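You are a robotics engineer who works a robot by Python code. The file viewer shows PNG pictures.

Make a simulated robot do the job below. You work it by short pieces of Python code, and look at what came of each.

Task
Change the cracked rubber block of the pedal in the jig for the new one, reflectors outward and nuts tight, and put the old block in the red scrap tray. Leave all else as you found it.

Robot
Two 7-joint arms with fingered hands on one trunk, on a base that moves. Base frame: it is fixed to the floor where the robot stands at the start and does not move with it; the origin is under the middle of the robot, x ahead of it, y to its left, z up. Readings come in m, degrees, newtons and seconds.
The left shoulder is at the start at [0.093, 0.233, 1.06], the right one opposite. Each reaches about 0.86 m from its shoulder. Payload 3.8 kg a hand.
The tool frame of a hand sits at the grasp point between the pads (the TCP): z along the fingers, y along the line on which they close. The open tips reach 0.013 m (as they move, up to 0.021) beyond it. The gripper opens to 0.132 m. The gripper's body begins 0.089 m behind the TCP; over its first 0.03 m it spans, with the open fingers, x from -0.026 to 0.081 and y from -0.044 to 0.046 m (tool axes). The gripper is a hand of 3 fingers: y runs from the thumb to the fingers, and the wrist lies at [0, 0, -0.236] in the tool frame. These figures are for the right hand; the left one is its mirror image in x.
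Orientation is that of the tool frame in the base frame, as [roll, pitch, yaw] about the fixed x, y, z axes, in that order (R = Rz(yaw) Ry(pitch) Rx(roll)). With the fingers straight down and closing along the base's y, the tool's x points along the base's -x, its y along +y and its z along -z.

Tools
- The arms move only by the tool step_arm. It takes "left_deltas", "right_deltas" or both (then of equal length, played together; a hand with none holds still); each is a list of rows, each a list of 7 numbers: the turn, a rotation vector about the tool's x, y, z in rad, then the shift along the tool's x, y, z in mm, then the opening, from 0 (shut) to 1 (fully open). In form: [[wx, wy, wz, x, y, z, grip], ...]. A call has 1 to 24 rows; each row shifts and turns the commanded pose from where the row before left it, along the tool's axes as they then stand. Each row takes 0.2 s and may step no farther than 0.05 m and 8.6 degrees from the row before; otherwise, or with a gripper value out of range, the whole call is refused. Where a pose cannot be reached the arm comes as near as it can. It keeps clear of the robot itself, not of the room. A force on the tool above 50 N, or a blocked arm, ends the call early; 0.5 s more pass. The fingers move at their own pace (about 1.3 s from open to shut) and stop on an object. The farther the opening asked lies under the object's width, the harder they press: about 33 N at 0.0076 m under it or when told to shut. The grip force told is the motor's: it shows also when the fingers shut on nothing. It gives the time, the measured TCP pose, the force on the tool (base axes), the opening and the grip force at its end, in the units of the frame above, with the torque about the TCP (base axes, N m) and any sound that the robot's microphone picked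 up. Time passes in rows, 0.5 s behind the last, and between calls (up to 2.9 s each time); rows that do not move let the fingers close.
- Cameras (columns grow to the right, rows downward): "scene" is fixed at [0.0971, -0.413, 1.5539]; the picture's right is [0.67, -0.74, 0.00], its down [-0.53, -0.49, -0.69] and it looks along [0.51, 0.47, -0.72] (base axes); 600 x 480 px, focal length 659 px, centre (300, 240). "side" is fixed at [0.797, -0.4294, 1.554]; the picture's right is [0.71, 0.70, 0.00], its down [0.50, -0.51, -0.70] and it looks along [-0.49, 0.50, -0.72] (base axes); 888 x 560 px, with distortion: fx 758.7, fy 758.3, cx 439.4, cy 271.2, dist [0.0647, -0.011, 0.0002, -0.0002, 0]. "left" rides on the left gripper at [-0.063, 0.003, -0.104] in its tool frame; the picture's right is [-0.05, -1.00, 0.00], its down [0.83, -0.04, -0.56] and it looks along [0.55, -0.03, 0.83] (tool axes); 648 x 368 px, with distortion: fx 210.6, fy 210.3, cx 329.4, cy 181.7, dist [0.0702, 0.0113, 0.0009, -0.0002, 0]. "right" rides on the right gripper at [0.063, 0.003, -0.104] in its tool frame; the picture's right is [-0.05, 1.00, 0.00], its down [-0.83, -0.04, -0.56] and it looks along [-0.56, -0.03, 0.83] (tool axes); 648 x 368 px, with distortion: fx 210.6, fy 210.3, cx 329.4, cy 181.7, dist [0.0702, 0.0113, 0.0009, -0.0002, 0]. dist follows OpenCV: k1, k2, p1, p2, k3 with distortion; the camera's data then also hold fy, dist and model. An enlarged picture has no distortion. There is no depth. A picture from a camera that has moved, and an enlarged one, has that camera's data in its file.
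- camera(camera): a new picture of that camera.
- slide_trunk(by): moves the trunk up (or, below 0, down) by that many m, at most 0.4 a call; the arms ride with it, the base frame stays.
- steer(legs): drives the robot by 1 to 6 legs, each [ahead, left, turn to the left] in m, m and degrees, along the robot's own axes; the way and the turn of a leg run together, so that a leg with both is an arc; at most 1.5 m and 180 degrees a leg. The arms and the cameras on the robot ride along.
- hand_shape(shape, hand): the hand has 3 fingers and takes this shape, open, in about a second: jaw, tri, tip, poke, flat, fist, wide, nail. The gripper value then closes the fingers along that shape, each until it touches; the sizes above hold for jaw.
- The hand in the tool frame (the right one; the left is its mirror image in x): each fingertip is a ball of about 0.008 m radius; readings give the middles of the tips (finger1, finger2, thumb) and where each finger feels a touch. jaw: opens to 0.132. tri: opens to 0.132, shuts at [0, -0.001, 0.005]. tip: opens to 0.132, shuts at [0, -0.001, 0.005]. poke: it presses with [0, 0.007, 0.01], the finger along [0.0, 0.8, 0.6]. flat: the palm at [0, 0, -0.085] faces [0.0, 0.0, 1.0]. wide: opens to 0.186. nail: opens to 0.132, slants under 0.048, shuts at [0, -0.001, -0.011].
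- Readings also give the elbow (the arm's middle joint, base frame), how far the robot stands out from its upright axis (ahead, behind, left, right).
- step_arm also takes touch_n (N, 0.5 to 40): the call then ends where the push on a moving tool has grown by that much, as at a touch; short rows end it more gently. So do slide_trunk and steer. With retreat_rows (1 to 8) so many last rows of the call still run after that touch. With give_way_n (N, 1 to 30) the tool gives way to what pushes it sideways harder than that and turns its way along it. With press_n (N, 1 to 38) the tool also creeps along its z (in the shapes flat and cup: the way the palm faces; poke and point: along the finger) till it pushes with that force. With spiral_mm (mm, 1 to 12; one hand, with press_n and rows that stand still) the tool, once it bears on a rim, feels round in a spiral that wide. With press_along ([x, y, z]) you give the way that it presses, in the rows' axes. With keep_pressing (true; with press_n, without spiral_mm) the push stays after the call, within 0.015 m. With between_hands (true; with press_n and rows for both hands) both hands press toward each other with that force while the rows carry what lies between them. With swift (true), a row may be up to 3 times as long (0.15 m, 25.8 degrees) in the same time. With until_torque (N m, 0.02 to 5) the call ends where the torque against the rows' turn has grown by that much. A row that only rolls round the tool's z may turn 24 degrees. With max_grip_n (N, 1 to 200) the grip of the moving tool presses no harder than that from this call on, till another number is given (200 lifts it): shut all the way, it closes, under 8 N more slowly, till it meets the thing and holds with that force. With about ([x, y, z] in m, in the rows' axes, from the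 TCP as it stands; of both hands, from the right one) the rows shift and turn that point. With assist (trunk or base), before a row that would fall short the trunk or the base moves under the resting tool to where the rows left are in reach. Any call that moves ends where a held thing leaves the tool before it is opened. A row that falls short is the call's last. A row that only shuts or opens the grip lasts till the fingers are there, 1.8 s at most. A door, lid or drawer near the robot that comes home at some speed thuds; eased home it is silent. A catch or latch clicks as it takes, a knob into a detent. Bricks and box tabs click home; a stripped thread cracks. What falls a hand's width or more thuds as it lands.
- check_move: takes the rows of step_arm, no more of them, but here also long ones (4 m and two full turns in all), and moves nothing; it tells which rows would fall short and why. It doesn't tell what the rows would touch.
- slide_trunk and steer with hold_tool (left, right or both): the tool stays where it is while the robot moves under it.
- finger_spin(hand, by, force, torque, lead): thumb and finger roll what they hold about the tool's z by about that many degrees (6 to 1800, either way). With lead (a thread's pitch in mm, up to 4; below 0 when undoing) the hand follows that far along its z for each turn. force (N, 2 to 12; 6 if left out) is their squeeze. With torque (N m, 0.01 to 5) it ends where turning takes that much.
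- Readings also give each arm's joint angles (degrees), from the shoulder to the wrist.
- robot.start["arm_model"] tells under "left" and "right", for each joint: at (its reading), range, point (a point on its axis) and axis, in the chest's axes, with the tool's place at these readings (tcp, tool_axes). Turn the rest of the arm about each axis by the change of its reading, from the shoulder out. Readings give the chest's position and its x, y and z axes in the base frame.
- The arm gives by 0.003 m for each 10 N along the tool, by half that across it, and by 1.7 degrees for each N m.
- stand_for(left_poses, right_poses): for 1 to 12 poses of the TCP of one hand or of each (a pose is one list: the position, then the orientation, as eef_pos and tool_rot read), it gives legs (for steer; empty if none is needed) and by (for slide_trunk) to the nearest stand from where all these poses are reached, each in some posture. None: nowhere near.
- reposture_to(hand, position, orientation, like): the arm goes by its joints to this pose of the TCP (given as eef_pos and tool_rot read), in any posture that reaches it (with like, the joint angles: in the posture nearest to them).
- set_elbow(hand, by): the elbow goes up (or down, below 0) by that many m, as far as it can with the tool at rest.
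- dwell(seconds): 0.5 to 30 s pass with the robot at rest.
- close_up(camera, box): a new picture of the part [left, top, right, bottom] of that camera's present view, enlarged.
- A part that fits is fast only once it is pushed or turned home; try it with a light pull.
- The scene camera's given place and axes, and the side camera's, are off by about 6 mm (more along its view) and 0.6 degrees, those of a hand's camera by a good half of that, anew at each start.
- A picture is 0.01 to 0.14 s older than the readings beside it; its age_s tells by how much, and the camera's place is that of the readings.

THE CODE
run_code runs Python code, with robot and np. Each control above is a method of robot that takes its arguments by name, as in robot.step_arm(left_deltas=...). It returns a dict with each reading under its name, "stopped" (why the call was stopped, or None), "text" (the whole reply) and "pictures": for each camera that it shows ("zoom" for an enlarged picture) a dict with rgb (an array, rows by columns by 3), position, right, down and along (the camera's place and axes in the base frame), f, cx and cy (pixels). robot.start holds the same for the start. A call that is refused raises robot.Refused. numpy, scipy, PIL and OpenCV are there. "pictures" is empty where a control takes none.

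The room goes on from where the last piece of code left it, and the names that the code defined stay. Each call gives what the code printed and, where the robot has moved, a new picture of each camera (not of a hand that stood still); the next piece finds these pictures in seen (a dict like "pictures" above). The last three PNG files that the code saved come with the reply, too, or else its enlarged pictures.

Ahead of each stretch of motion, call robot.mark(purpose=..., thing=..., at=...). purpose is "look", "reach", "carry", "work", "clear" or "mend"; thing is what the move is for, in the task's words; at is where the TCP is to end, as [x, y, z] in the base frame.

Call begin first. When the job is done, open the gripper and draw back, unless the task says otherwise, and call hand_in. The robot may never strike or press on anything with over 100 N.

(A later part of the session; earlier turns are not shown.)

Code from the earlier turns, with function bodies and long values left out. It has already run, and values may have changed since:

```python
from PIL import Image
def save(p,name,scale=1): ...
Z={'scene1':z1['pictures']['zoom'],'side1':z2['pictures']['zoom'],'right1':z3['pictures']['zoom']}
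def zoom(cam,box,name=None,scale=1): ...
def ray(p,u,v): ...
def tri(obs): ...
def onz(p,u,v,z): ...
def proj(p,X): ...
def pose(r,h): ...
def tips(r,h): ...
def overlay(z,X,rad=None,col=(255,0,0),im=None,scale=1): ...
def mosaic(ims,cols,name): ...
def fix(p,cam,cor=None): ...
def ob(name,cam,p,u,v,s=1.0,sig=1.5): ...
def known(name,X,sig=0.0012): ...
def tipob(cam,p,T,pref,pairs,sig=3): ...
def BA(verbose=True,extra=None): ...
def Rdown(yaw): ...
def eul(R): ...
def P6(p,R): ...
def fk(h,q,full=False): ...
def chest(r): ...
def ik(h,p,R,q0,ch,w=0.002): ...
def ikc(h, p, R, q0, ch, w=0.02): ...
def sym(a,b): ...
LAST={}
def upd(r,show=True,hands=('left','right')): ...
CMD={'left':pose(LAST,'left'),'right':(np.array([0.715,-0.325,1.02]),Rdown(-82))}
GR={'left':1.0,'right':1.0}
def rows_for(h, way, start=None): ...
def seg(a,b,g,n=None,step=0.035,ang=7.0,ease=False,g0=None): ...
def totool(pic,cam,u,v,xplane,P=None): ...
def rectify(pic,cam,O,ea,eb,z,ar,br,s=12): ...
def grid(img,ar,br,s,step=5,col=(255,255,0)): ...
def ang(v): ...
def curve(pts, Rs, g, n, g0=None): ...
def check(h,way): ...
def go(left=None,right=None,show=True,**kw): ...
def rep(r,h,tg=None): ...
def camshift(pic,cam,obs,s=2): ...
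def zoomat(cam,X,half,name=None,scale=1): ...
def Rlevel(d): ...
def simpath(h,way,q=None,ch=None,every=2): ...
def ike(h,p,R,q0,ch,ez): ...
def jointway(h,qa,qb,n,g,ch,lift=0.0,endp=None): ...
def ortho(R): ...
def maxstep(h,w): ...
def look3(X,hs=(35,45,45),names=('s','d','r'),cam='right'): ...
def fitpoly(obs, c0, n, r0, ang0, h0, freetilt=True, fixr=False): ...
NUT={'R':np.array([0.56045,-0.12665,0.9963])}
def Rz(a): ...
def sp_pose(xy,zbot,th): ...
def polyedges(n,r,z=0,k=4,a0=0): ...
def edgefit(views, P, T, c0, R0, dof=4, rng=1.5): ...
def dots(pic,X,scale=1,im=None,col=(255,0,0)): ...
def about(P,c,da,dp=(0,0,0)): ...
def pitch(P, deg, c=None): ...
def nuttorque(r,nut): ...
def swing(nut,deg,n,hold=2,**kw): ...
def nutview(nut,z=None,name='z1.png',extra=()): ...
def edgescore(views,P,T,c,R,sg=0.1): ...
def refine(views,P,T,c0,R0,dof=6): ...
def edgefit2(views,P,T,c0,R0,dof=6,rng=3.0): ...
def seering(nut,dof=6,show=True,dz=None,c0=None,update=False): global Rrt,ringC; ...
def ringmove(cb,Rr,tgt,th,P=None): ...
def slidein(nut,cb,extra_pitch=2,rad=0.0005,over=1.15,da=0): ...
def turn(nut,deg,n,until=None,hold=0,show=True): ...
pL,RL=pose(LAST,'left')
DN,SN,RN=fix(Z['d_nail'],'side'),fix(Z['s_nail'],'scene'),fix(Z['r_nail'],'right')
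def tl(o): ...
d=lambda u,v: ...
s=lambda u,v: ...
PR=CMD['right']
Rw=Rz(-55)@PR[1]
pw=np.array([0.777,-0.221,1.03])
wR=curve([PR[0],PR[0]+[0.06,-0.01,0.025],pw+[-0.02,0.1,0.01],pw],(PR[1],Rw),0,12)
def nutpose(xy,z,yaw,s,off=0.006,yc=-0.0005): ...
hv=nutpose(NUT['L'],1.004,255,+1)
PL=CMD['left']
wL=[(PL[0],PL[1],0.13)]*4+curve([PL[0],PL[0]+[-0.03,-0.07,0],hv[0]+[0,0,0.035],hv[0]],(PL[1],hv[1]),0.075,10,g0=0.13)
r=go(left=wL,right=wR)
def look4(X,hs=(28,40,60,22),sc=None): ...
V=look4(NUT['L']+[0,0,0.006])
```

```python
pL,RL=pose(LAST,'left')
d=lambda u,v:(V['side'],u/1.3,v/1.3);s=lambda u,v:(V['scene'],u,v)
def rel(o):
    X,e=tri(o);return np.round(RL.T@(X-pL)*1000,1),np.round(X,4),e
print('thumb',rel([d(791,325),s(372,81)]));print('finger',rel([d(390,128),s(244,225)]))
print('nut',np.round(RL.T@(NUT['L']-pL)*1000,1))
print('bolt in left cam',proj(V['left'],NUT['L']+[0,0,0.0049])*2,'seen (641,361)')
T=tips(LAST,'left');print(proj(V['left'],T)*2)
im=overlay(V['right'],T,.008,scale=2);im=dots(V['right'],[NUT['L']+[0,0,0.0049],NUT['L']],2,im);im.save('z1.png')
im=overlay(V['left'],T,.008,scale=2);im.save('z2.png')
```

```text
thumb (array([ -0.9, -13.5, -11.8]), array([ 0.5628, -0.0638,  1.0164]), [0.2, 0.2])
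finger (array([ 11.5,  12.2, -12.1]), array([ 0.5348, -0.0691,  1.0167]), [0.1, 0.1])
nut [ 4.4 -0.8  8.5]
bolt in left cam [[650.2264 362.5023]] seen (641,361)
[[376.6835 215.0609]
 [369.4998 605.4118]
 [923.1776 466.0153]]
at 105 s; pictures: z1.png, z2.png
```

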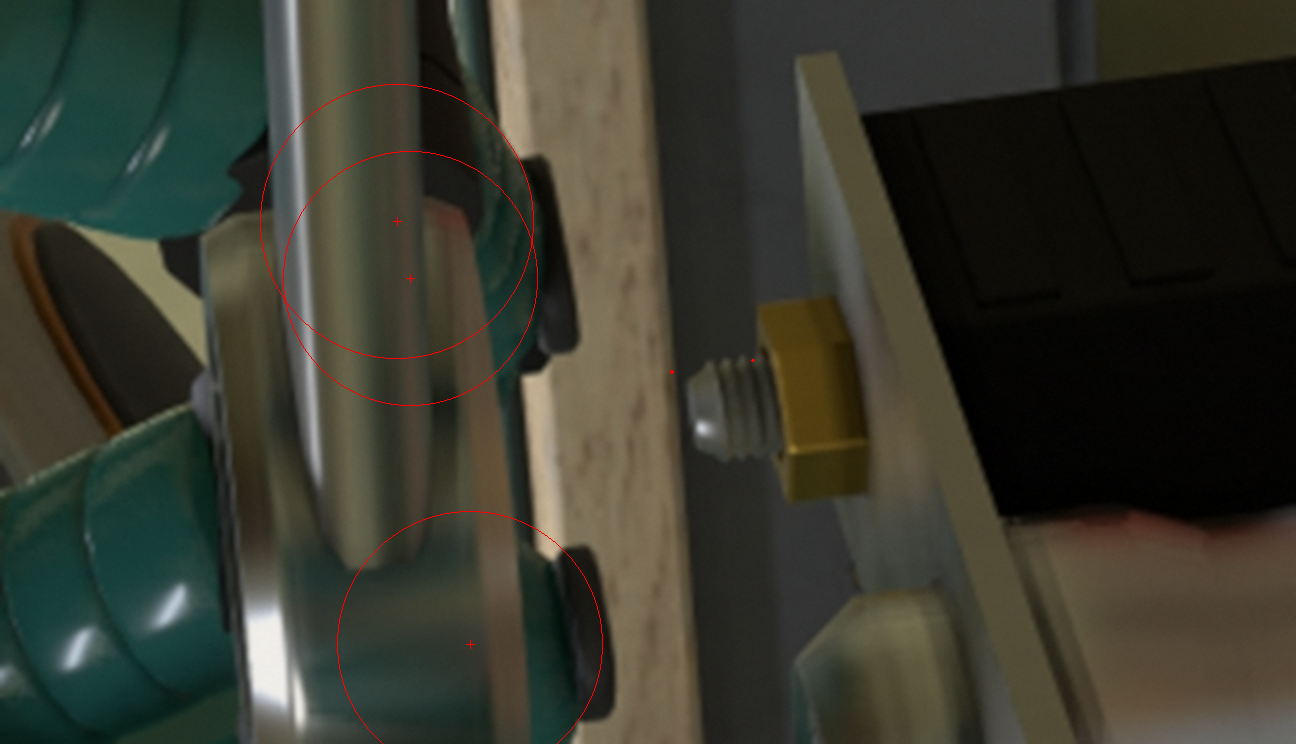

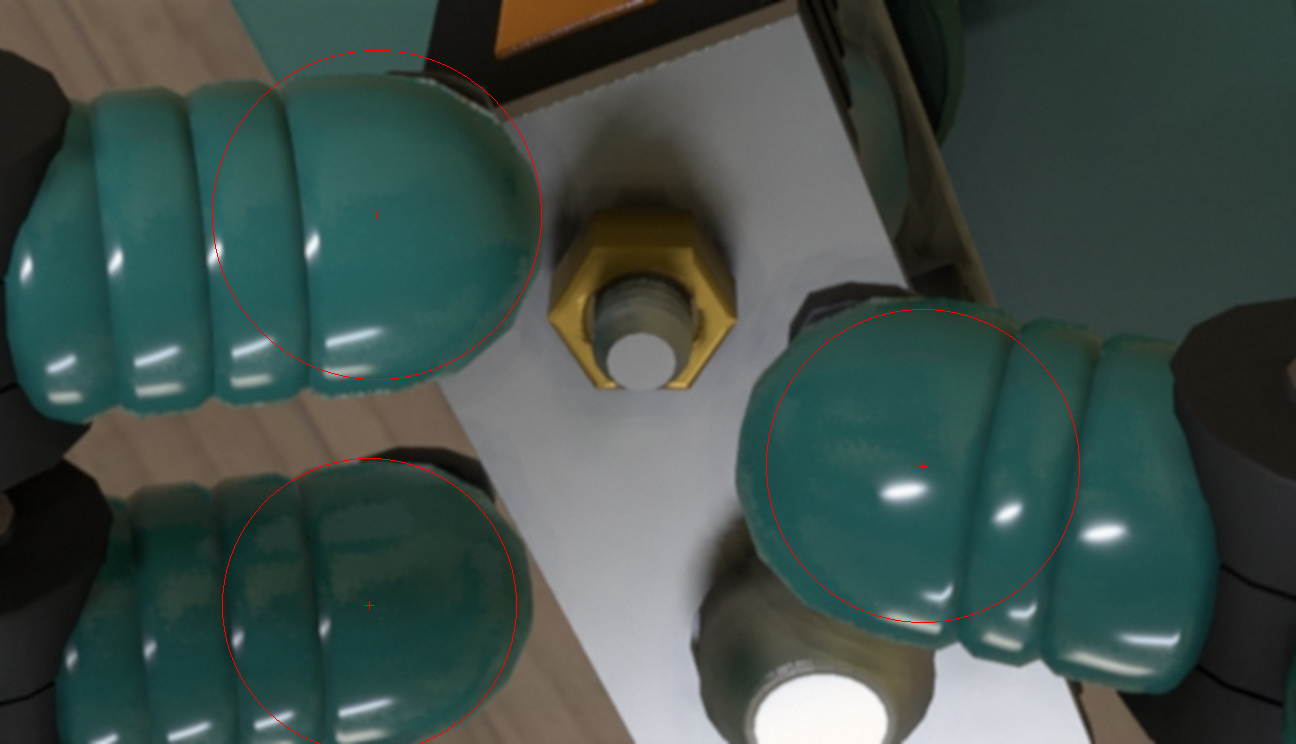

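```python
PL=CMD['left'];p1=PL[0]+PL[1]@np.array([-0.0008,0,0])+[0,0,-0.0132]
r=go(left=seg(PL,(p1,PL[1]),0.075,n=4),touch_n=2)
if r['stopped'] is None:
    r=go(left=[(p1,PL[1],0.0)]*3,max_grip_n=4)
V=look4(NUT['L']+[0,0,0.003])
```

```text
t 106.2 stopped: None
  left [0.5499, -0.0592, 0.9901] [-179.8, 0.0, -104.9] F [0.5, -0.4, -0.2] M [0.0, 0.0, 0.0] w 0.0097 gf 0.0 q [146.4, 39.7, -81.0, 102.6, -60.3, 87.3, 73.6]
   err mm [-0.7 -0.2 -0.7] deg [-0.1 -0.2  0.1]
   tips [[-0.0119, 0.0131, -0.0099], [0.0122, 0.0139, -0.0101], [0.0, -0.0148, -0.012]] touch None meanF None
t 107.3 stopped: None
  left [0.55, -0.0588, 0.9901] [-179.8, 0.0, -104.9] F [0.2, 2.1, 0.6] M [-0.01, 0.0, -0.01] w 0.0016 gf 3.9 q [146.4, 39.8, -81.0, 102.6, -60.3, 87.2, 73.6]
   err mm [-0.6  0.2 -0.7] deg [-0.1 -0.2  0.1]
   tips [[-0.0119, 0.0056, -0.0119], [0.0119, 0.011, -0.0101], [0.0, -0.0101, -0.0123]] touch [None, [0.0085, 0.0055, -0.0018], [0.0051, -0.0035, -0.0023]] meanF [-0.23, 0.48, 0.54]
at 107 s; pictures: scene, left, side, z1.png, z2.png, z3.png
```

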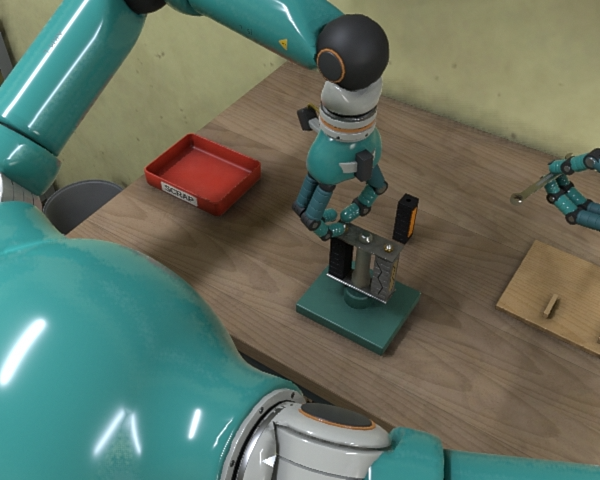

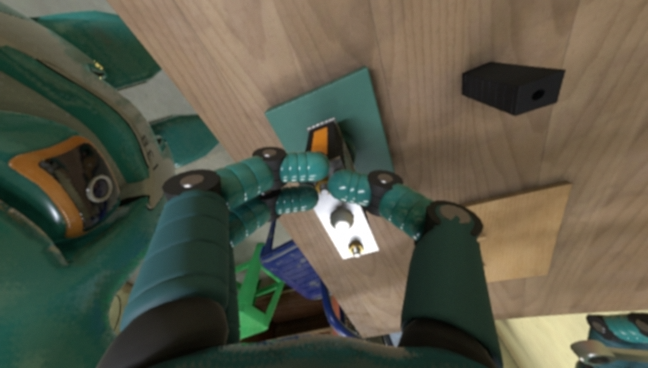

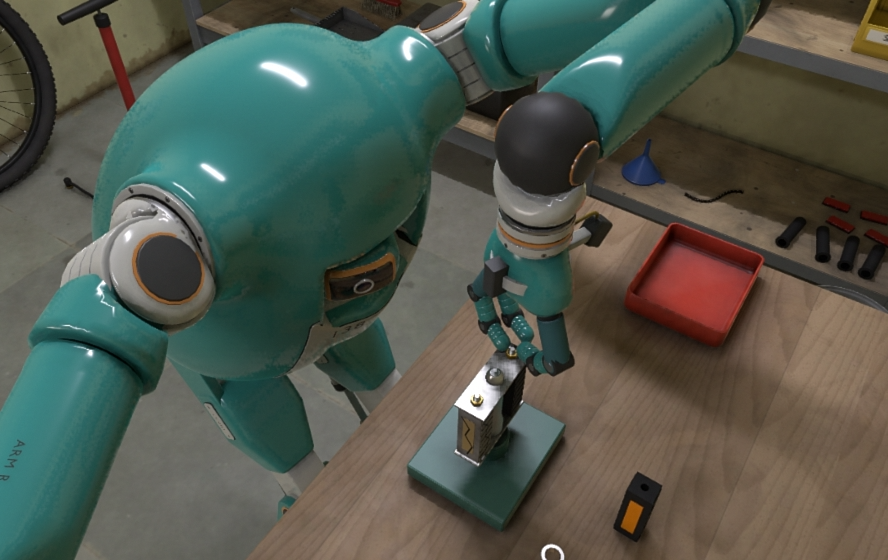

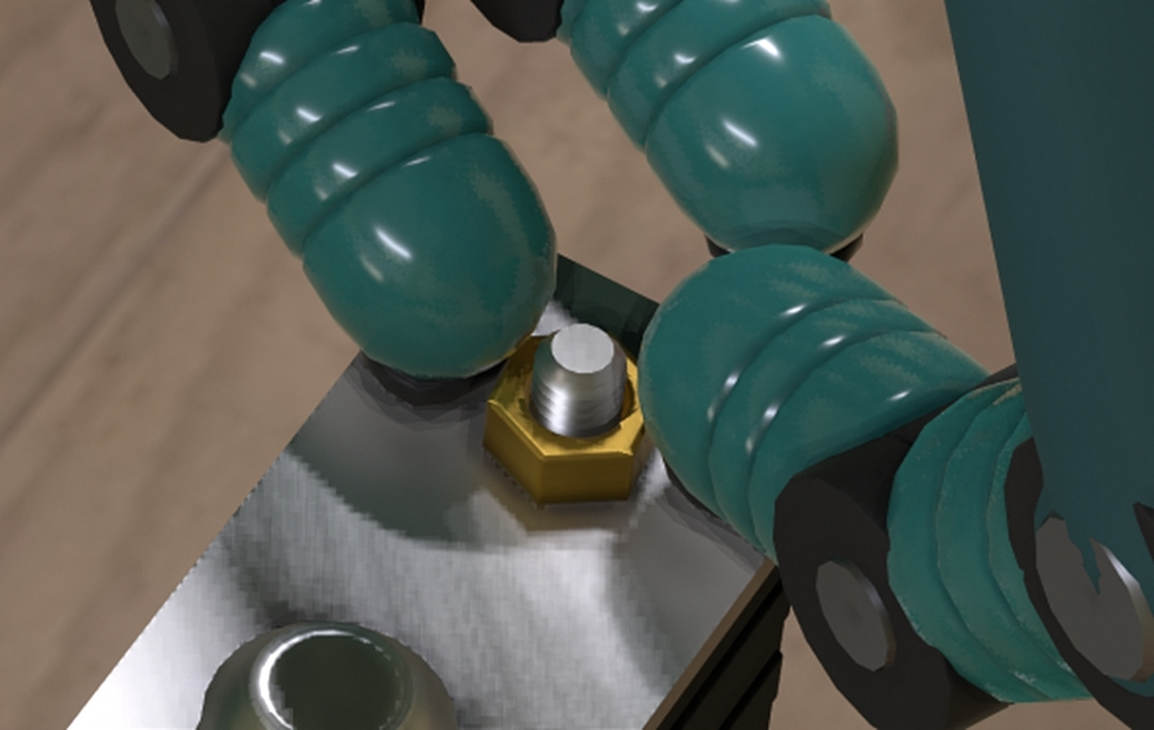

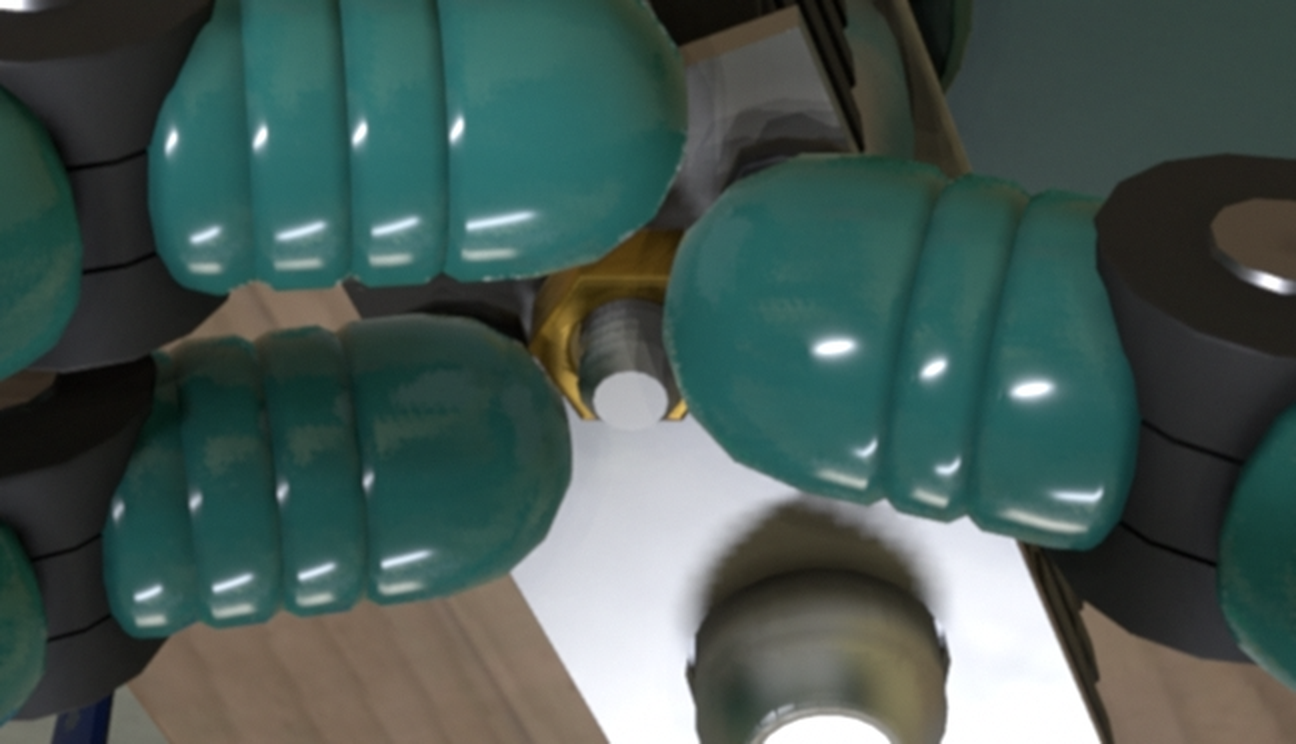

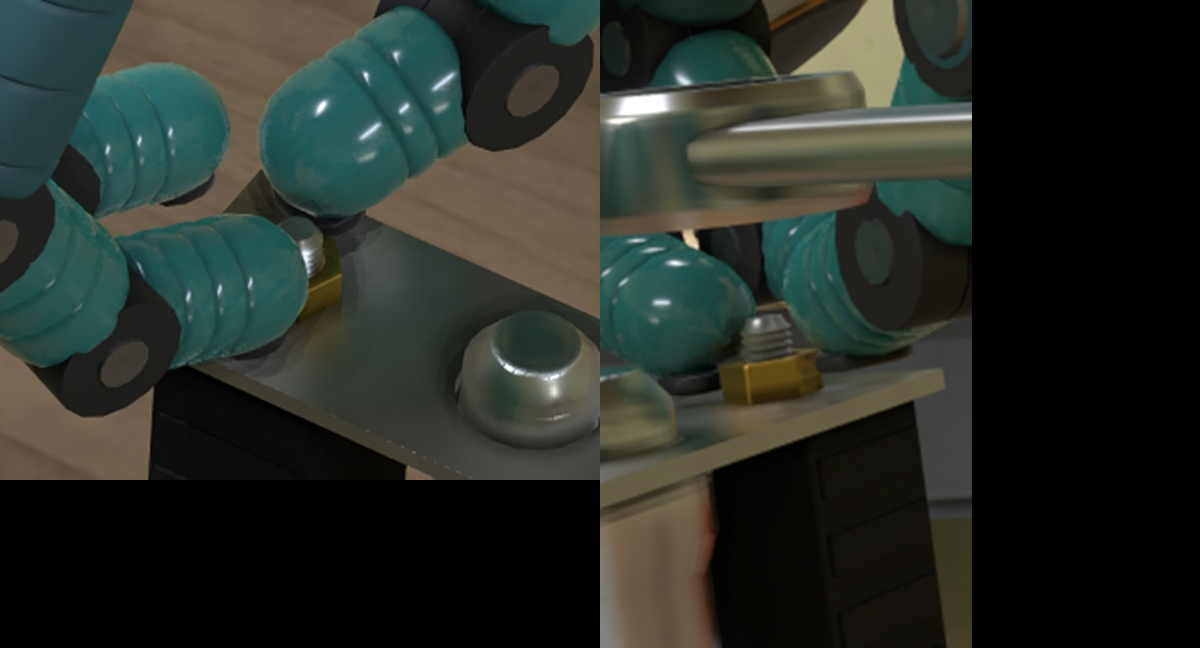

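```python
robot.mark(purpose='work',thing='left nut',at=[float(x) for x in CMD['left'][0]])
r=upd(robot.finger_spin(hand='left',by=-24,force=4),False);print(r['text'][:400]);rep(r,'left',CMD['left'])
V=look4(NUT['L']+[0,0,0.003])
```

```text
t: 112.6
left_eef_pos: [0.5502, -0.0578, 0.9919]
left_tool_rot: [179.8, -0.1, -80.9]
left_ft_force: [-0.6, 0.3, -0.8]
left_mean force: [-1.02, -0.32, 0.21]
left_moment: [-0.01, -0.03, -0.02]
left_gripper_width: 0.0077
left_finger_force: 0.1
left_shape: nail
left_fingertips: [[-0.0116, 0.0106, -0.0112], [0.0113, 0.0123, -0.0103], [-0.0005, -0.0134, -0.0127]]
left_touch: [-, [0.0069, 0.0075, -0.0024
  left [0.5502, -0.0578, 0.9919] [179.8, -0.1, -80.9] F [-0.6, 0.3, -0.8] M [-0.01, -0.03, -0.02] w 0.0077 gf 0.1 q [145.6, 39.8, -80.8, 102.9, -60.7, 87.2, 97.7]
   err mm [-0.4  1.2  1.1] deg [-0.1  0.2 24.1]
   tips [[-0.0116, 0.0106, -0.0112], [0.0113, 0.0123, -0.0103], [-0.0005, -0.0134, -0.0127]] touch [None, [0.0069, 0.0075, -0.0024], None] meanF [-1.02, -0.32, 0.21]
    fingers rolled -24.0
    strokes 1
at 113 s; pictures: scene, left, side, z1.png, z2.png, z3.png
```

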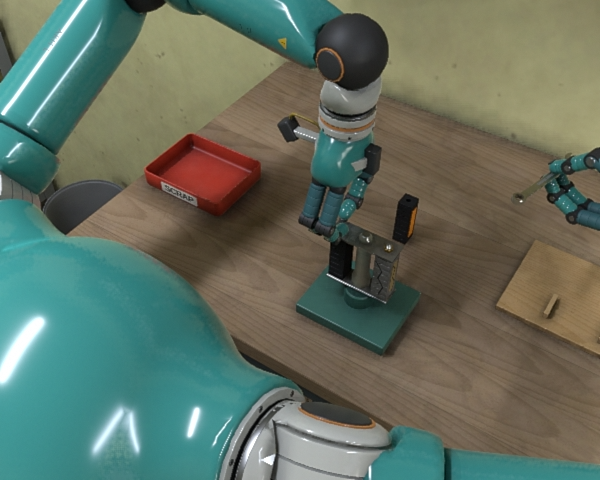

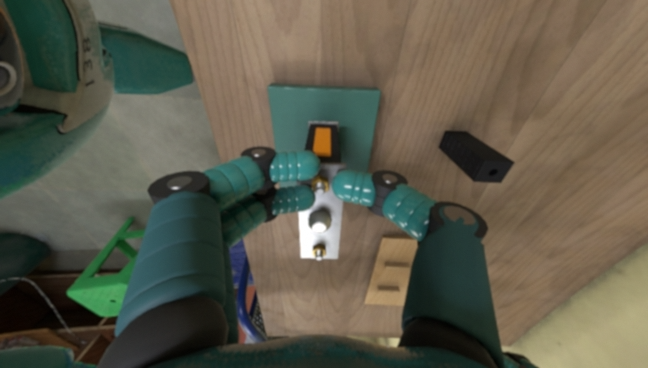

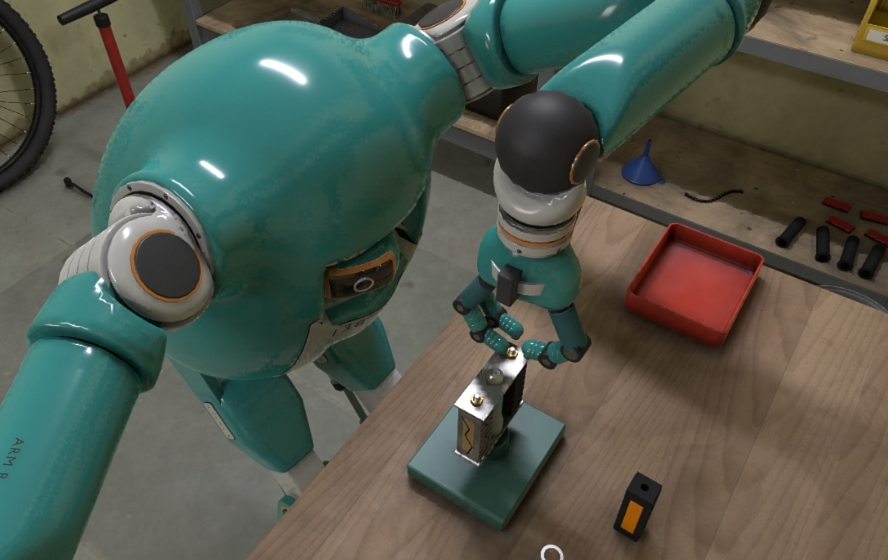

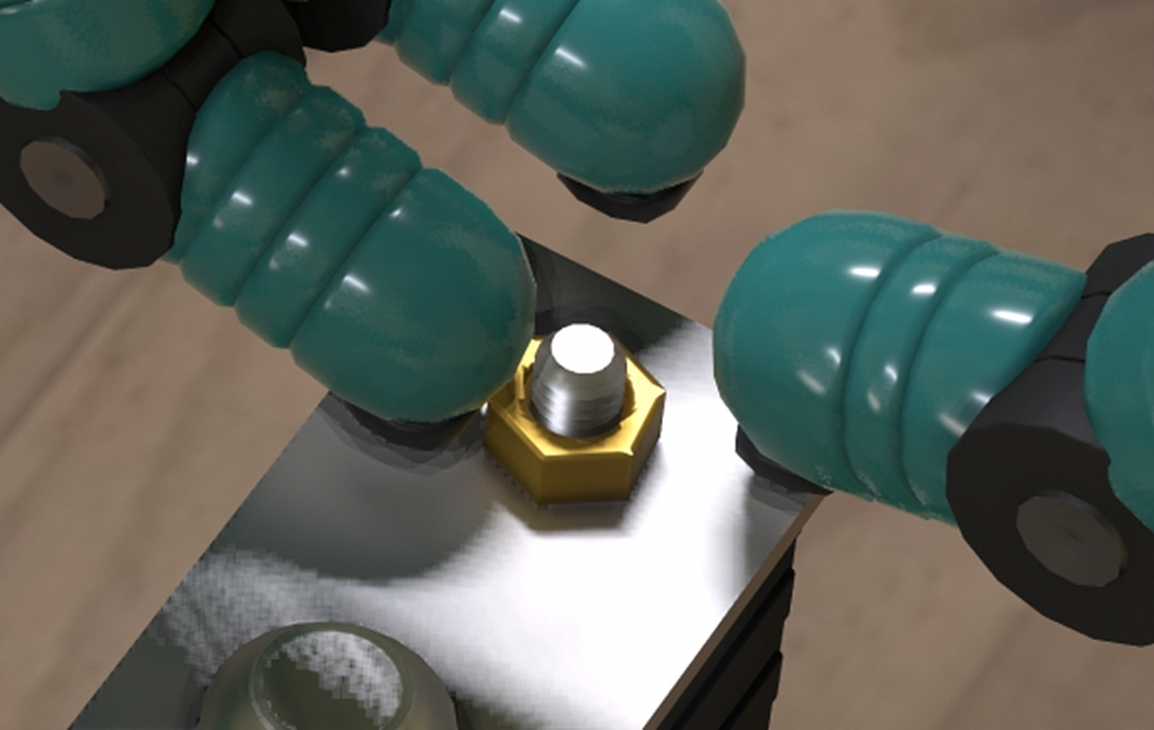

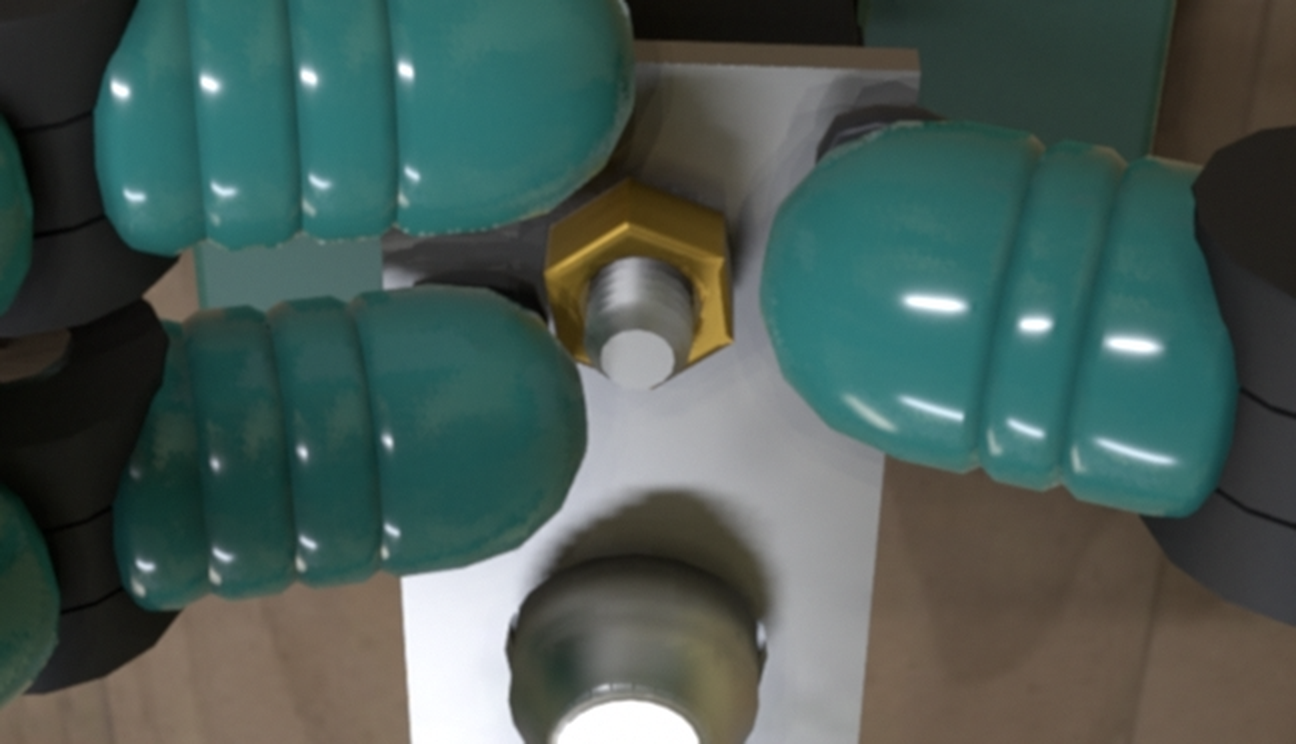

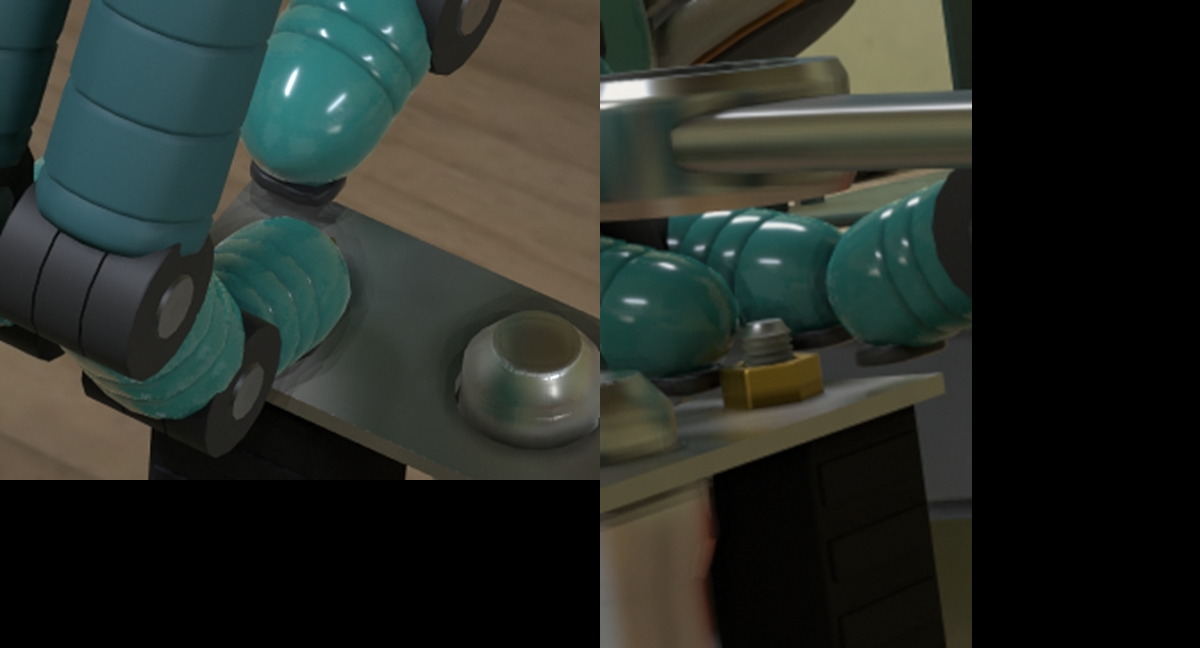

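```python
BP,BT=polyedges(24,0.00195,k=1)
BOLTZ=1.0011
def boltintool(nut,show=False):
    p,R=pose(LAST,'left');X0=np.array([NUT[nut][0],NUT[nut][1],BOLTZ])
    pic=fix(zoomat('left',X0,30),'left');g=np.arange(-3,3.01,0.2)/1000
    best=max(((edgescore([pic],BP,BT,X0+[a,b,0],np.eye(3),0.1)[0],a,b) for a in g for b in g))
    X=X0+[best[1],best[2],0]
    if show: dots(pic,X+BP,1.5).save('z2.png')
    return R.T@(X-p)*1000,R.T@(X0-p)*1000,best[0]
HP,HT=polyedges(6,0.00565,k=6)
def nutstate(nut,zr=(-1,10),cams=('side','scene'),show='z1.png'):
    X0=NUT[nut]+[0,0,0.003];vs=[fix(zoomat(c,X0,{'side':30,'scene':18}[c]),c) for c in cams]
    def sc(dz,a): return sum(edgescore(vs,HP,HT,NUT[nut]+[0,0,dz/1000],Rz(a),0.12))+0.6*sum(edgescore(vs,HP,HT,NUT[nut]+[0,0,dz/1000-0.0046],Rz(a),0.12))
    best=max((sc(dz,a),dz,a) for dz in np.arange(zr[0],zr[1],0.2) for a in np.arange(0,60,3.))
    best=max((sc(dz,a),dz,a) for dz in best[1]+np.arange(-.2,.21,.05) for a in best[2]+np.arange(-3,3.1,1))
    if show: mosaic([dots(v,NUT[nut]+[0,0,best[1]/1000]+HP@Rz(best[2]).T) for v in vs],2,show)
    print('nut',nut,'rise mm',round(best[1],2),'corner angle',best[2]%60,'score',round(best[0],2));return best[1],best[2]%60
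print(boltintool('L',True));nutstate('L',(-1,2))
CMD['left']=(CMD['left'][0],Rdown(279))
print('cmd-based',CMD['left'][1].T@(NUT['L']-CMD['left'][0])*1000)
```

```text
(array([ 5.1521,  2.7611, -9.1814]), array([ 7.68  ,  2.1532, -9.1791]), np.float64(0.3087343964645752))
nut L rise mm 0.5 corner angle 48.0 score 0.62
cmd-based [ 6.4155  2.309  -5.3169]
at 113 s; pictures: z2.png, z1.png
```

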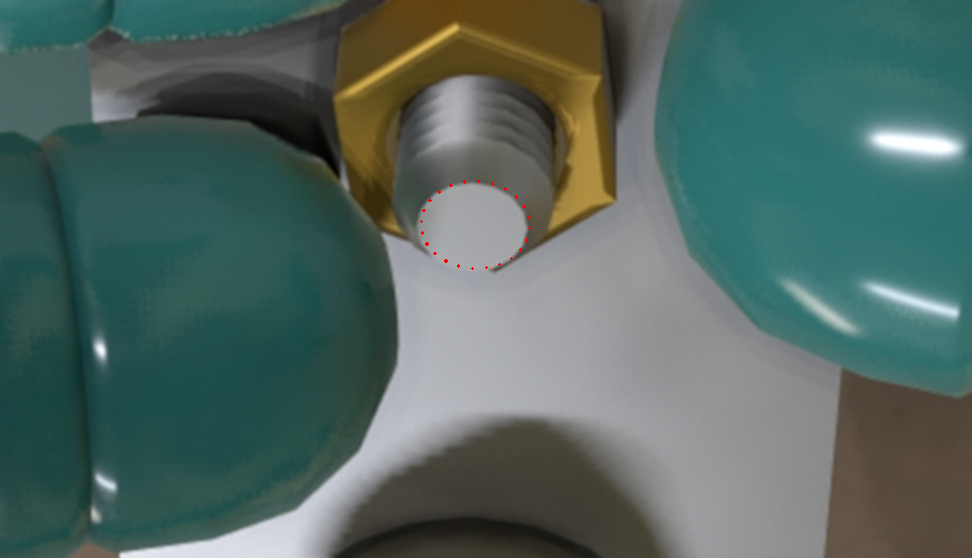

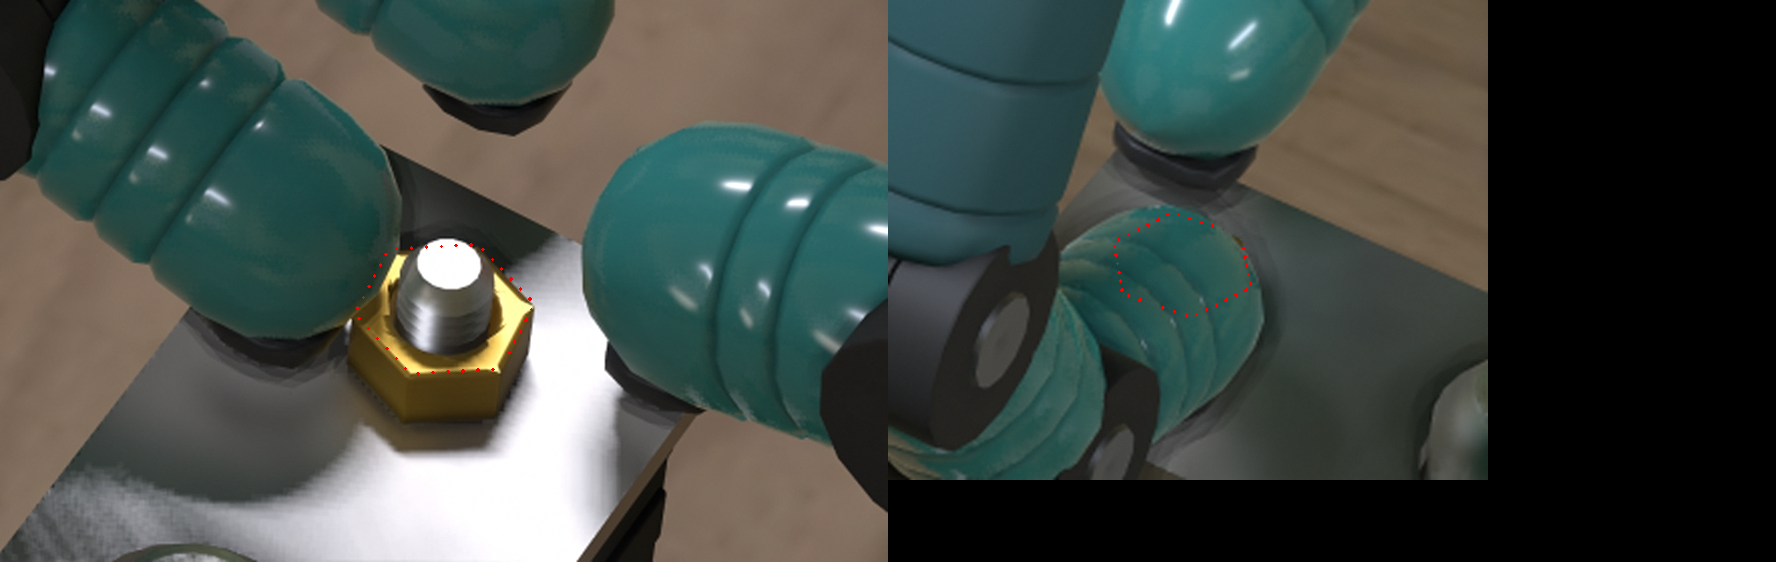

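```python
import inspect, time
print(CMD, GR)
print({k:v for k,v in LAST.items() if k not in('text','pictures')} if isinstance(LAST,dict) else LAST)
look4(NUT['L'])
```

```text
{'left': (array([ 0.5506, -0.059 ,  0.9908]), array([[ 0.1564, -0.9877, -0.    ],
       [-0.9877, -0.1564, -0.    ],
       [ 0.    ,  0.    , -1.    ]])), 'right': (array([ 0.777, -0.221,  1.03 ]), array([[ 0.9962, -0.0251,  0.0833],
       [-0.0856, -0.1099,  0.9903],
       [-0.0157, -0.9936, -0.1116]]))} {'left': 0.0, 'right': 0}
{'stopped': None, 't': 112.6, 'left_eef_pos': [0.5502, -0.0578, 0.9919], 'left_tool_rot': [179.8, -0.1, -80.9], 'left_ft_force': [-0.6, 0.3, -0.8], 'left_moment': [-0.01, -0.03, -0.02], 'left_gripper_width': 0.0077, 'left_finger_force': 0.1, 'left_shape': 'nail', 'left_fingertips': [[-0.0116, 0.0106, -0.0112], [0.0113, 0.0123, -0.0103], [-0.0005, -0.0134, -0.0127]], 'left_joint angles': [145.6, 39.8, -80.8, 102.9, -60.7, 87.2, 97.7], 'left_elbow': [0.5163, 0.2413, 1.2264], 'right_eef_pos': [0.7774, -0.2192, 1.0296], 'right_tool_rot': [-96.5, 0.7, -4.7], 'right_ft_force': [0.2, 0.0, -0.2], 'right_moment': [0.01, -0.01, -0.05], 'right_gripper_width': 0.0005, 'right_finger_force': 16.8, 'right_shape': 'jaw', 'right_fingertips': [[0.0116, 0.0067, 0.0053], [-0.0127, 0.007, 0.0047], [-0.0009, -0.0079, 0.0029]], 'right_joint angles': [72.5, 79.8, -31.8, 79.4, -18.0, 66.4, -77.6], 'right_elbow': [0.4723, -0.5258, 1.0193], 'trunk travel left (down, up)': [-0.352, 0.13], 'robot x, y, heading': [0.17, -0.0431, 5.3], 'stands out': [0.655, 0.28, 0.312, 0.58], 'chest position': [0.2149, -0.0375, 1.0523], 'chest axes': [[0.8728, 0.0798, -0.4815], [-0.091, 0.9958, 0.0], [0.4795, 0.0438, 0.8764]], 'arm_model': {'left': {'at': [129.51, 56.69, -63.33, 77.86, -76.95, 112.99, -35.19], 'range':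 [[-66.0, 170.0], [-23.0, 147.0], [-147.0, 147.0], [2.0, 144.0], [-164.0, 164.0], [-115.0, 115.0], [-172.0, 172.0]], 'point': [[0.02, 0.1739, 0.0], [0.0357, 0.233, 0.0319], [0.0933, 0.2778, 0.0954], [0.2322, 0.3565, 0.2577], [0.2746, 0.3037, 0.3309], [0.3303, 0.1517, 0.4523], [0.357, 0.1517, 0.4042]], 'axis': [[0.0, -0.9553, -0.2955], [-0.6361, -0.228, 0.7371], [-0.5954, -0.4626, -0.6569], [0.7888, -0.1808, -0.5875], [-0.2748, 0.7512, -0.6001], [0.7137, 0.5776, 0.3962], [-0.4858, 0.0007, 0.8741]], 'slides': [False, False, False, False, False, False, False], 'tcp': [0.4451, 0.1516, 0.2457], 'tool_axes': [[-0.8741, -0.0015, -0.4858], [-0.001, 1.0, -0.0014], [0.4858, -0.0007, -0.8741]]}, 'right': {'at': [20.46, 132.0, 33.31, 109.79, 133.76, -92.67, -47.66], 'range': [[-66.0, 170.0], [-23.0, 147.0], [-147.0, 147.0], [2.0, 144.0], [-164.0, 164.0], [-115.0, 115.0], [-172.0, 172.0]], 'point': [[0.02, -0.1739, 0.0], [0.0271, -0.2425, 0.0012], [0.013, -0.3152, 0.0635], [-0.0021, -0.4715, 0.2282], [0.0592, -0.4239, 0.2909], [0.1851, -0.2878, 0.3719], [0.2119, -0.2878, 0.3238]], 'axis': [[0.0, -0.9553, 0.2955], [-0.9369, -0.1033, -0.3339], [-0.1466, -0.751, 0.6438], [-0.7797, 0.4883, 0.392], [0.6225, 0.6725, 0.4004], [0.5884, -0.7394, 0.3271], [0.4864, 0.0005, -0.8737]], 'slides': [False, False, False, False, False, False, False], 'tcp': [0.3001, -0.2877, 0.1654], 'tool_axes': [[-0.8737, 0.0003, -0.4864], [0.0, 1.0, 0.0006], [0.4864, 0.0005, -0.8737]]}}, "right joints allow a turn about the tool's z of": [270.0, -120.0], 'right_touch': [[0.0121, 0.0032, 0.0044], [-0.0102, 0.0019, 0.0038], [0.0008, -0.0019, 0.0032]], 'left_mean force': [-1.02, -0.32, 0.21], 'right_mean force': [0.1, 0.01, -0.46], 'stopped in row 5 (right hand)': "the force on the tool changed by as much as was asked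; the commanded pose now lies on the row's line, as far along as the tool got", 'stopped in row 6 (right hand)': "the force on the tool changed by as much as was asked; the commanded pose now lies on the row's line, as far along as the tool got", "left joints allow a turn about the tool's z of": [250.0, -110.0], 'left_touch': [None, [0.0069, 0.0075, -0.0024], None], 'fingers rolled': -24.0, 'strokes': 1}
at 113 s; pictures: z1.png, z2.png, z3.png
```

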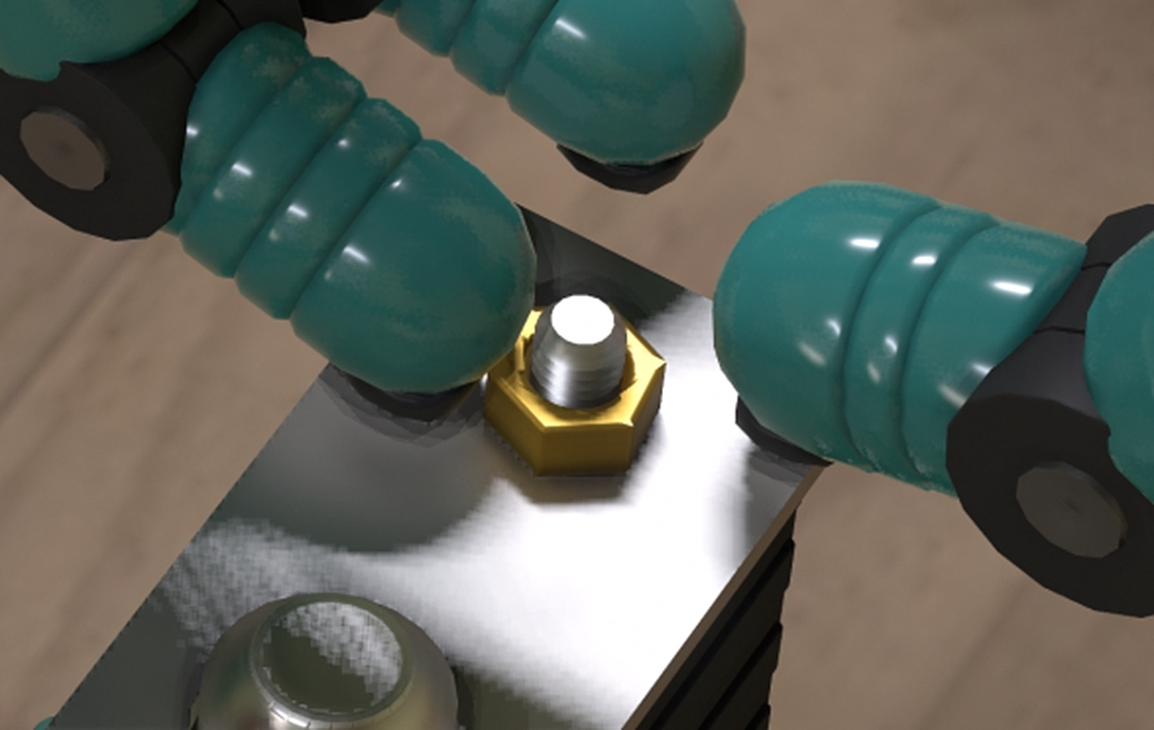

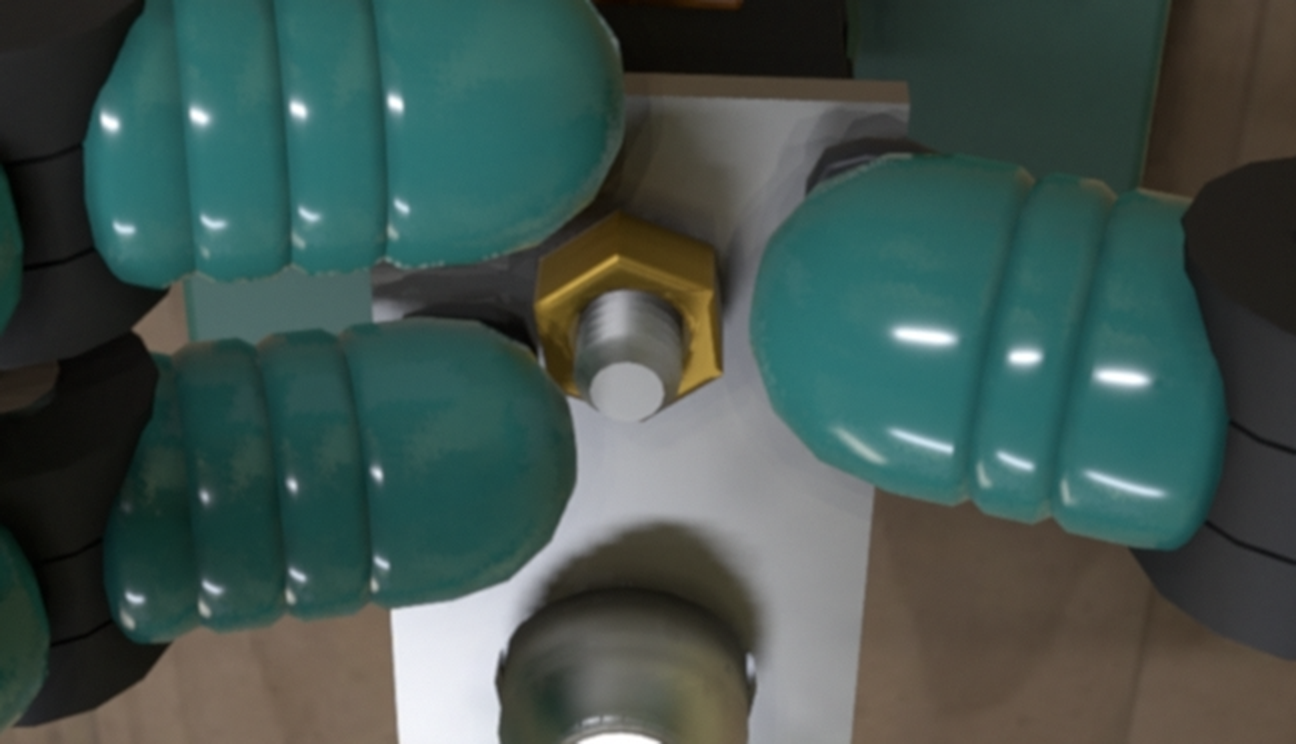

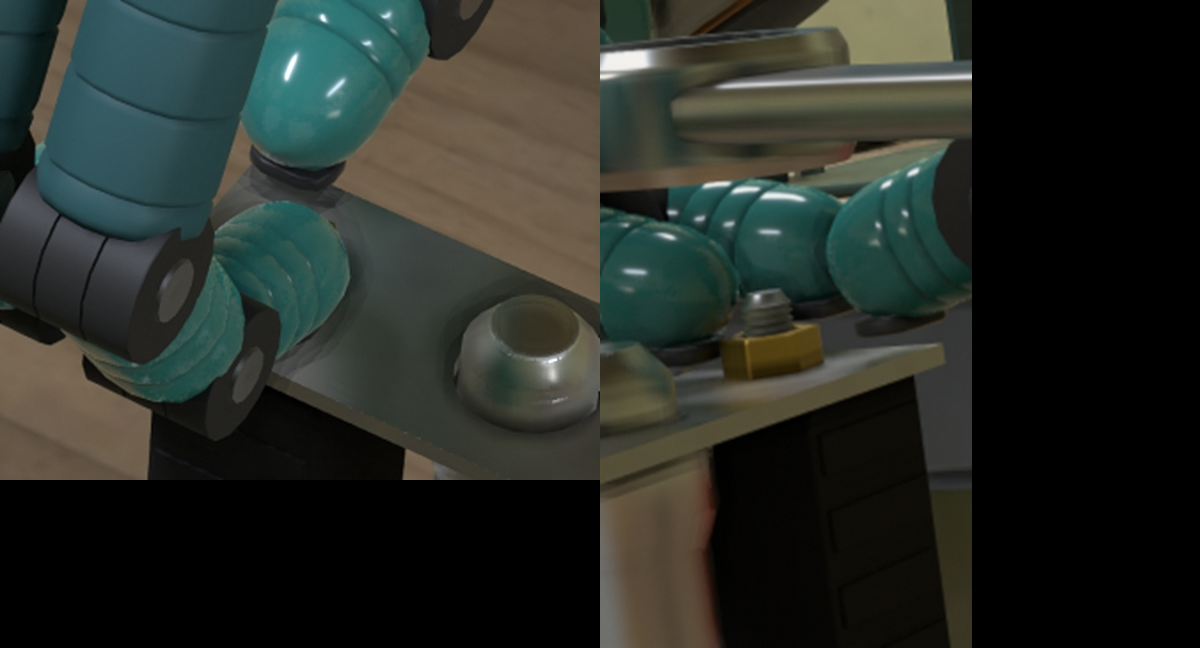

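```python
p,R=CMD['left']
p1=p+R@np.array([-0.0005,0.002,0])
AX={'L':(p1+R@np.array([0.0063,0.0005,0]))[:2]}
print(AX, NUT['L'])
robot.mark(purpose='work',thing='left nut',at=[float(x) for x in p1])
r=go(left=[(p1,R,0.04),(p1,R,0.0),(p1,R,0.0)],max_grip_n=10)
print(boltintool('L'))
V=look4(NUT['L'])
```

```text
{'L': array([ 0.549 , -0.0651])} [ 0.5493 -0.0657  0.9961]
t 114.1 stopped: None
  left [0.5462, -0.0575, 0.9909] [179.8, -0.1, -81.0] F [-4.4, 0.3, 0.7] M [-0.03, -0.04, -0.03] w 0.0001 gf 9.6 q [145.7, 40.0, -80.6, 103.4, -60.5, 87.1, 98.1]
   err mm [-2.3  1.3  0.1] deg [-0.1  0.2 -0. ]
   tips [[-0.0116, 0.0043, -0.0132], [0.0123, 0.008, -0.0121], [-0.0001, -0.004, -0.0153]] touch [None, [0.0087, 0.0026, -0.0055], None] meanF [-2.54, -0.09, 0.44]
(array([  6.0199,  -4.6002, -10.2056]), array([  8.6075,  -1.7605, -10.1912]), np.float64(0.14956681802240054))
at 114 s; pictures: scene, left, side, z1.png, z2.png, z3.png
```

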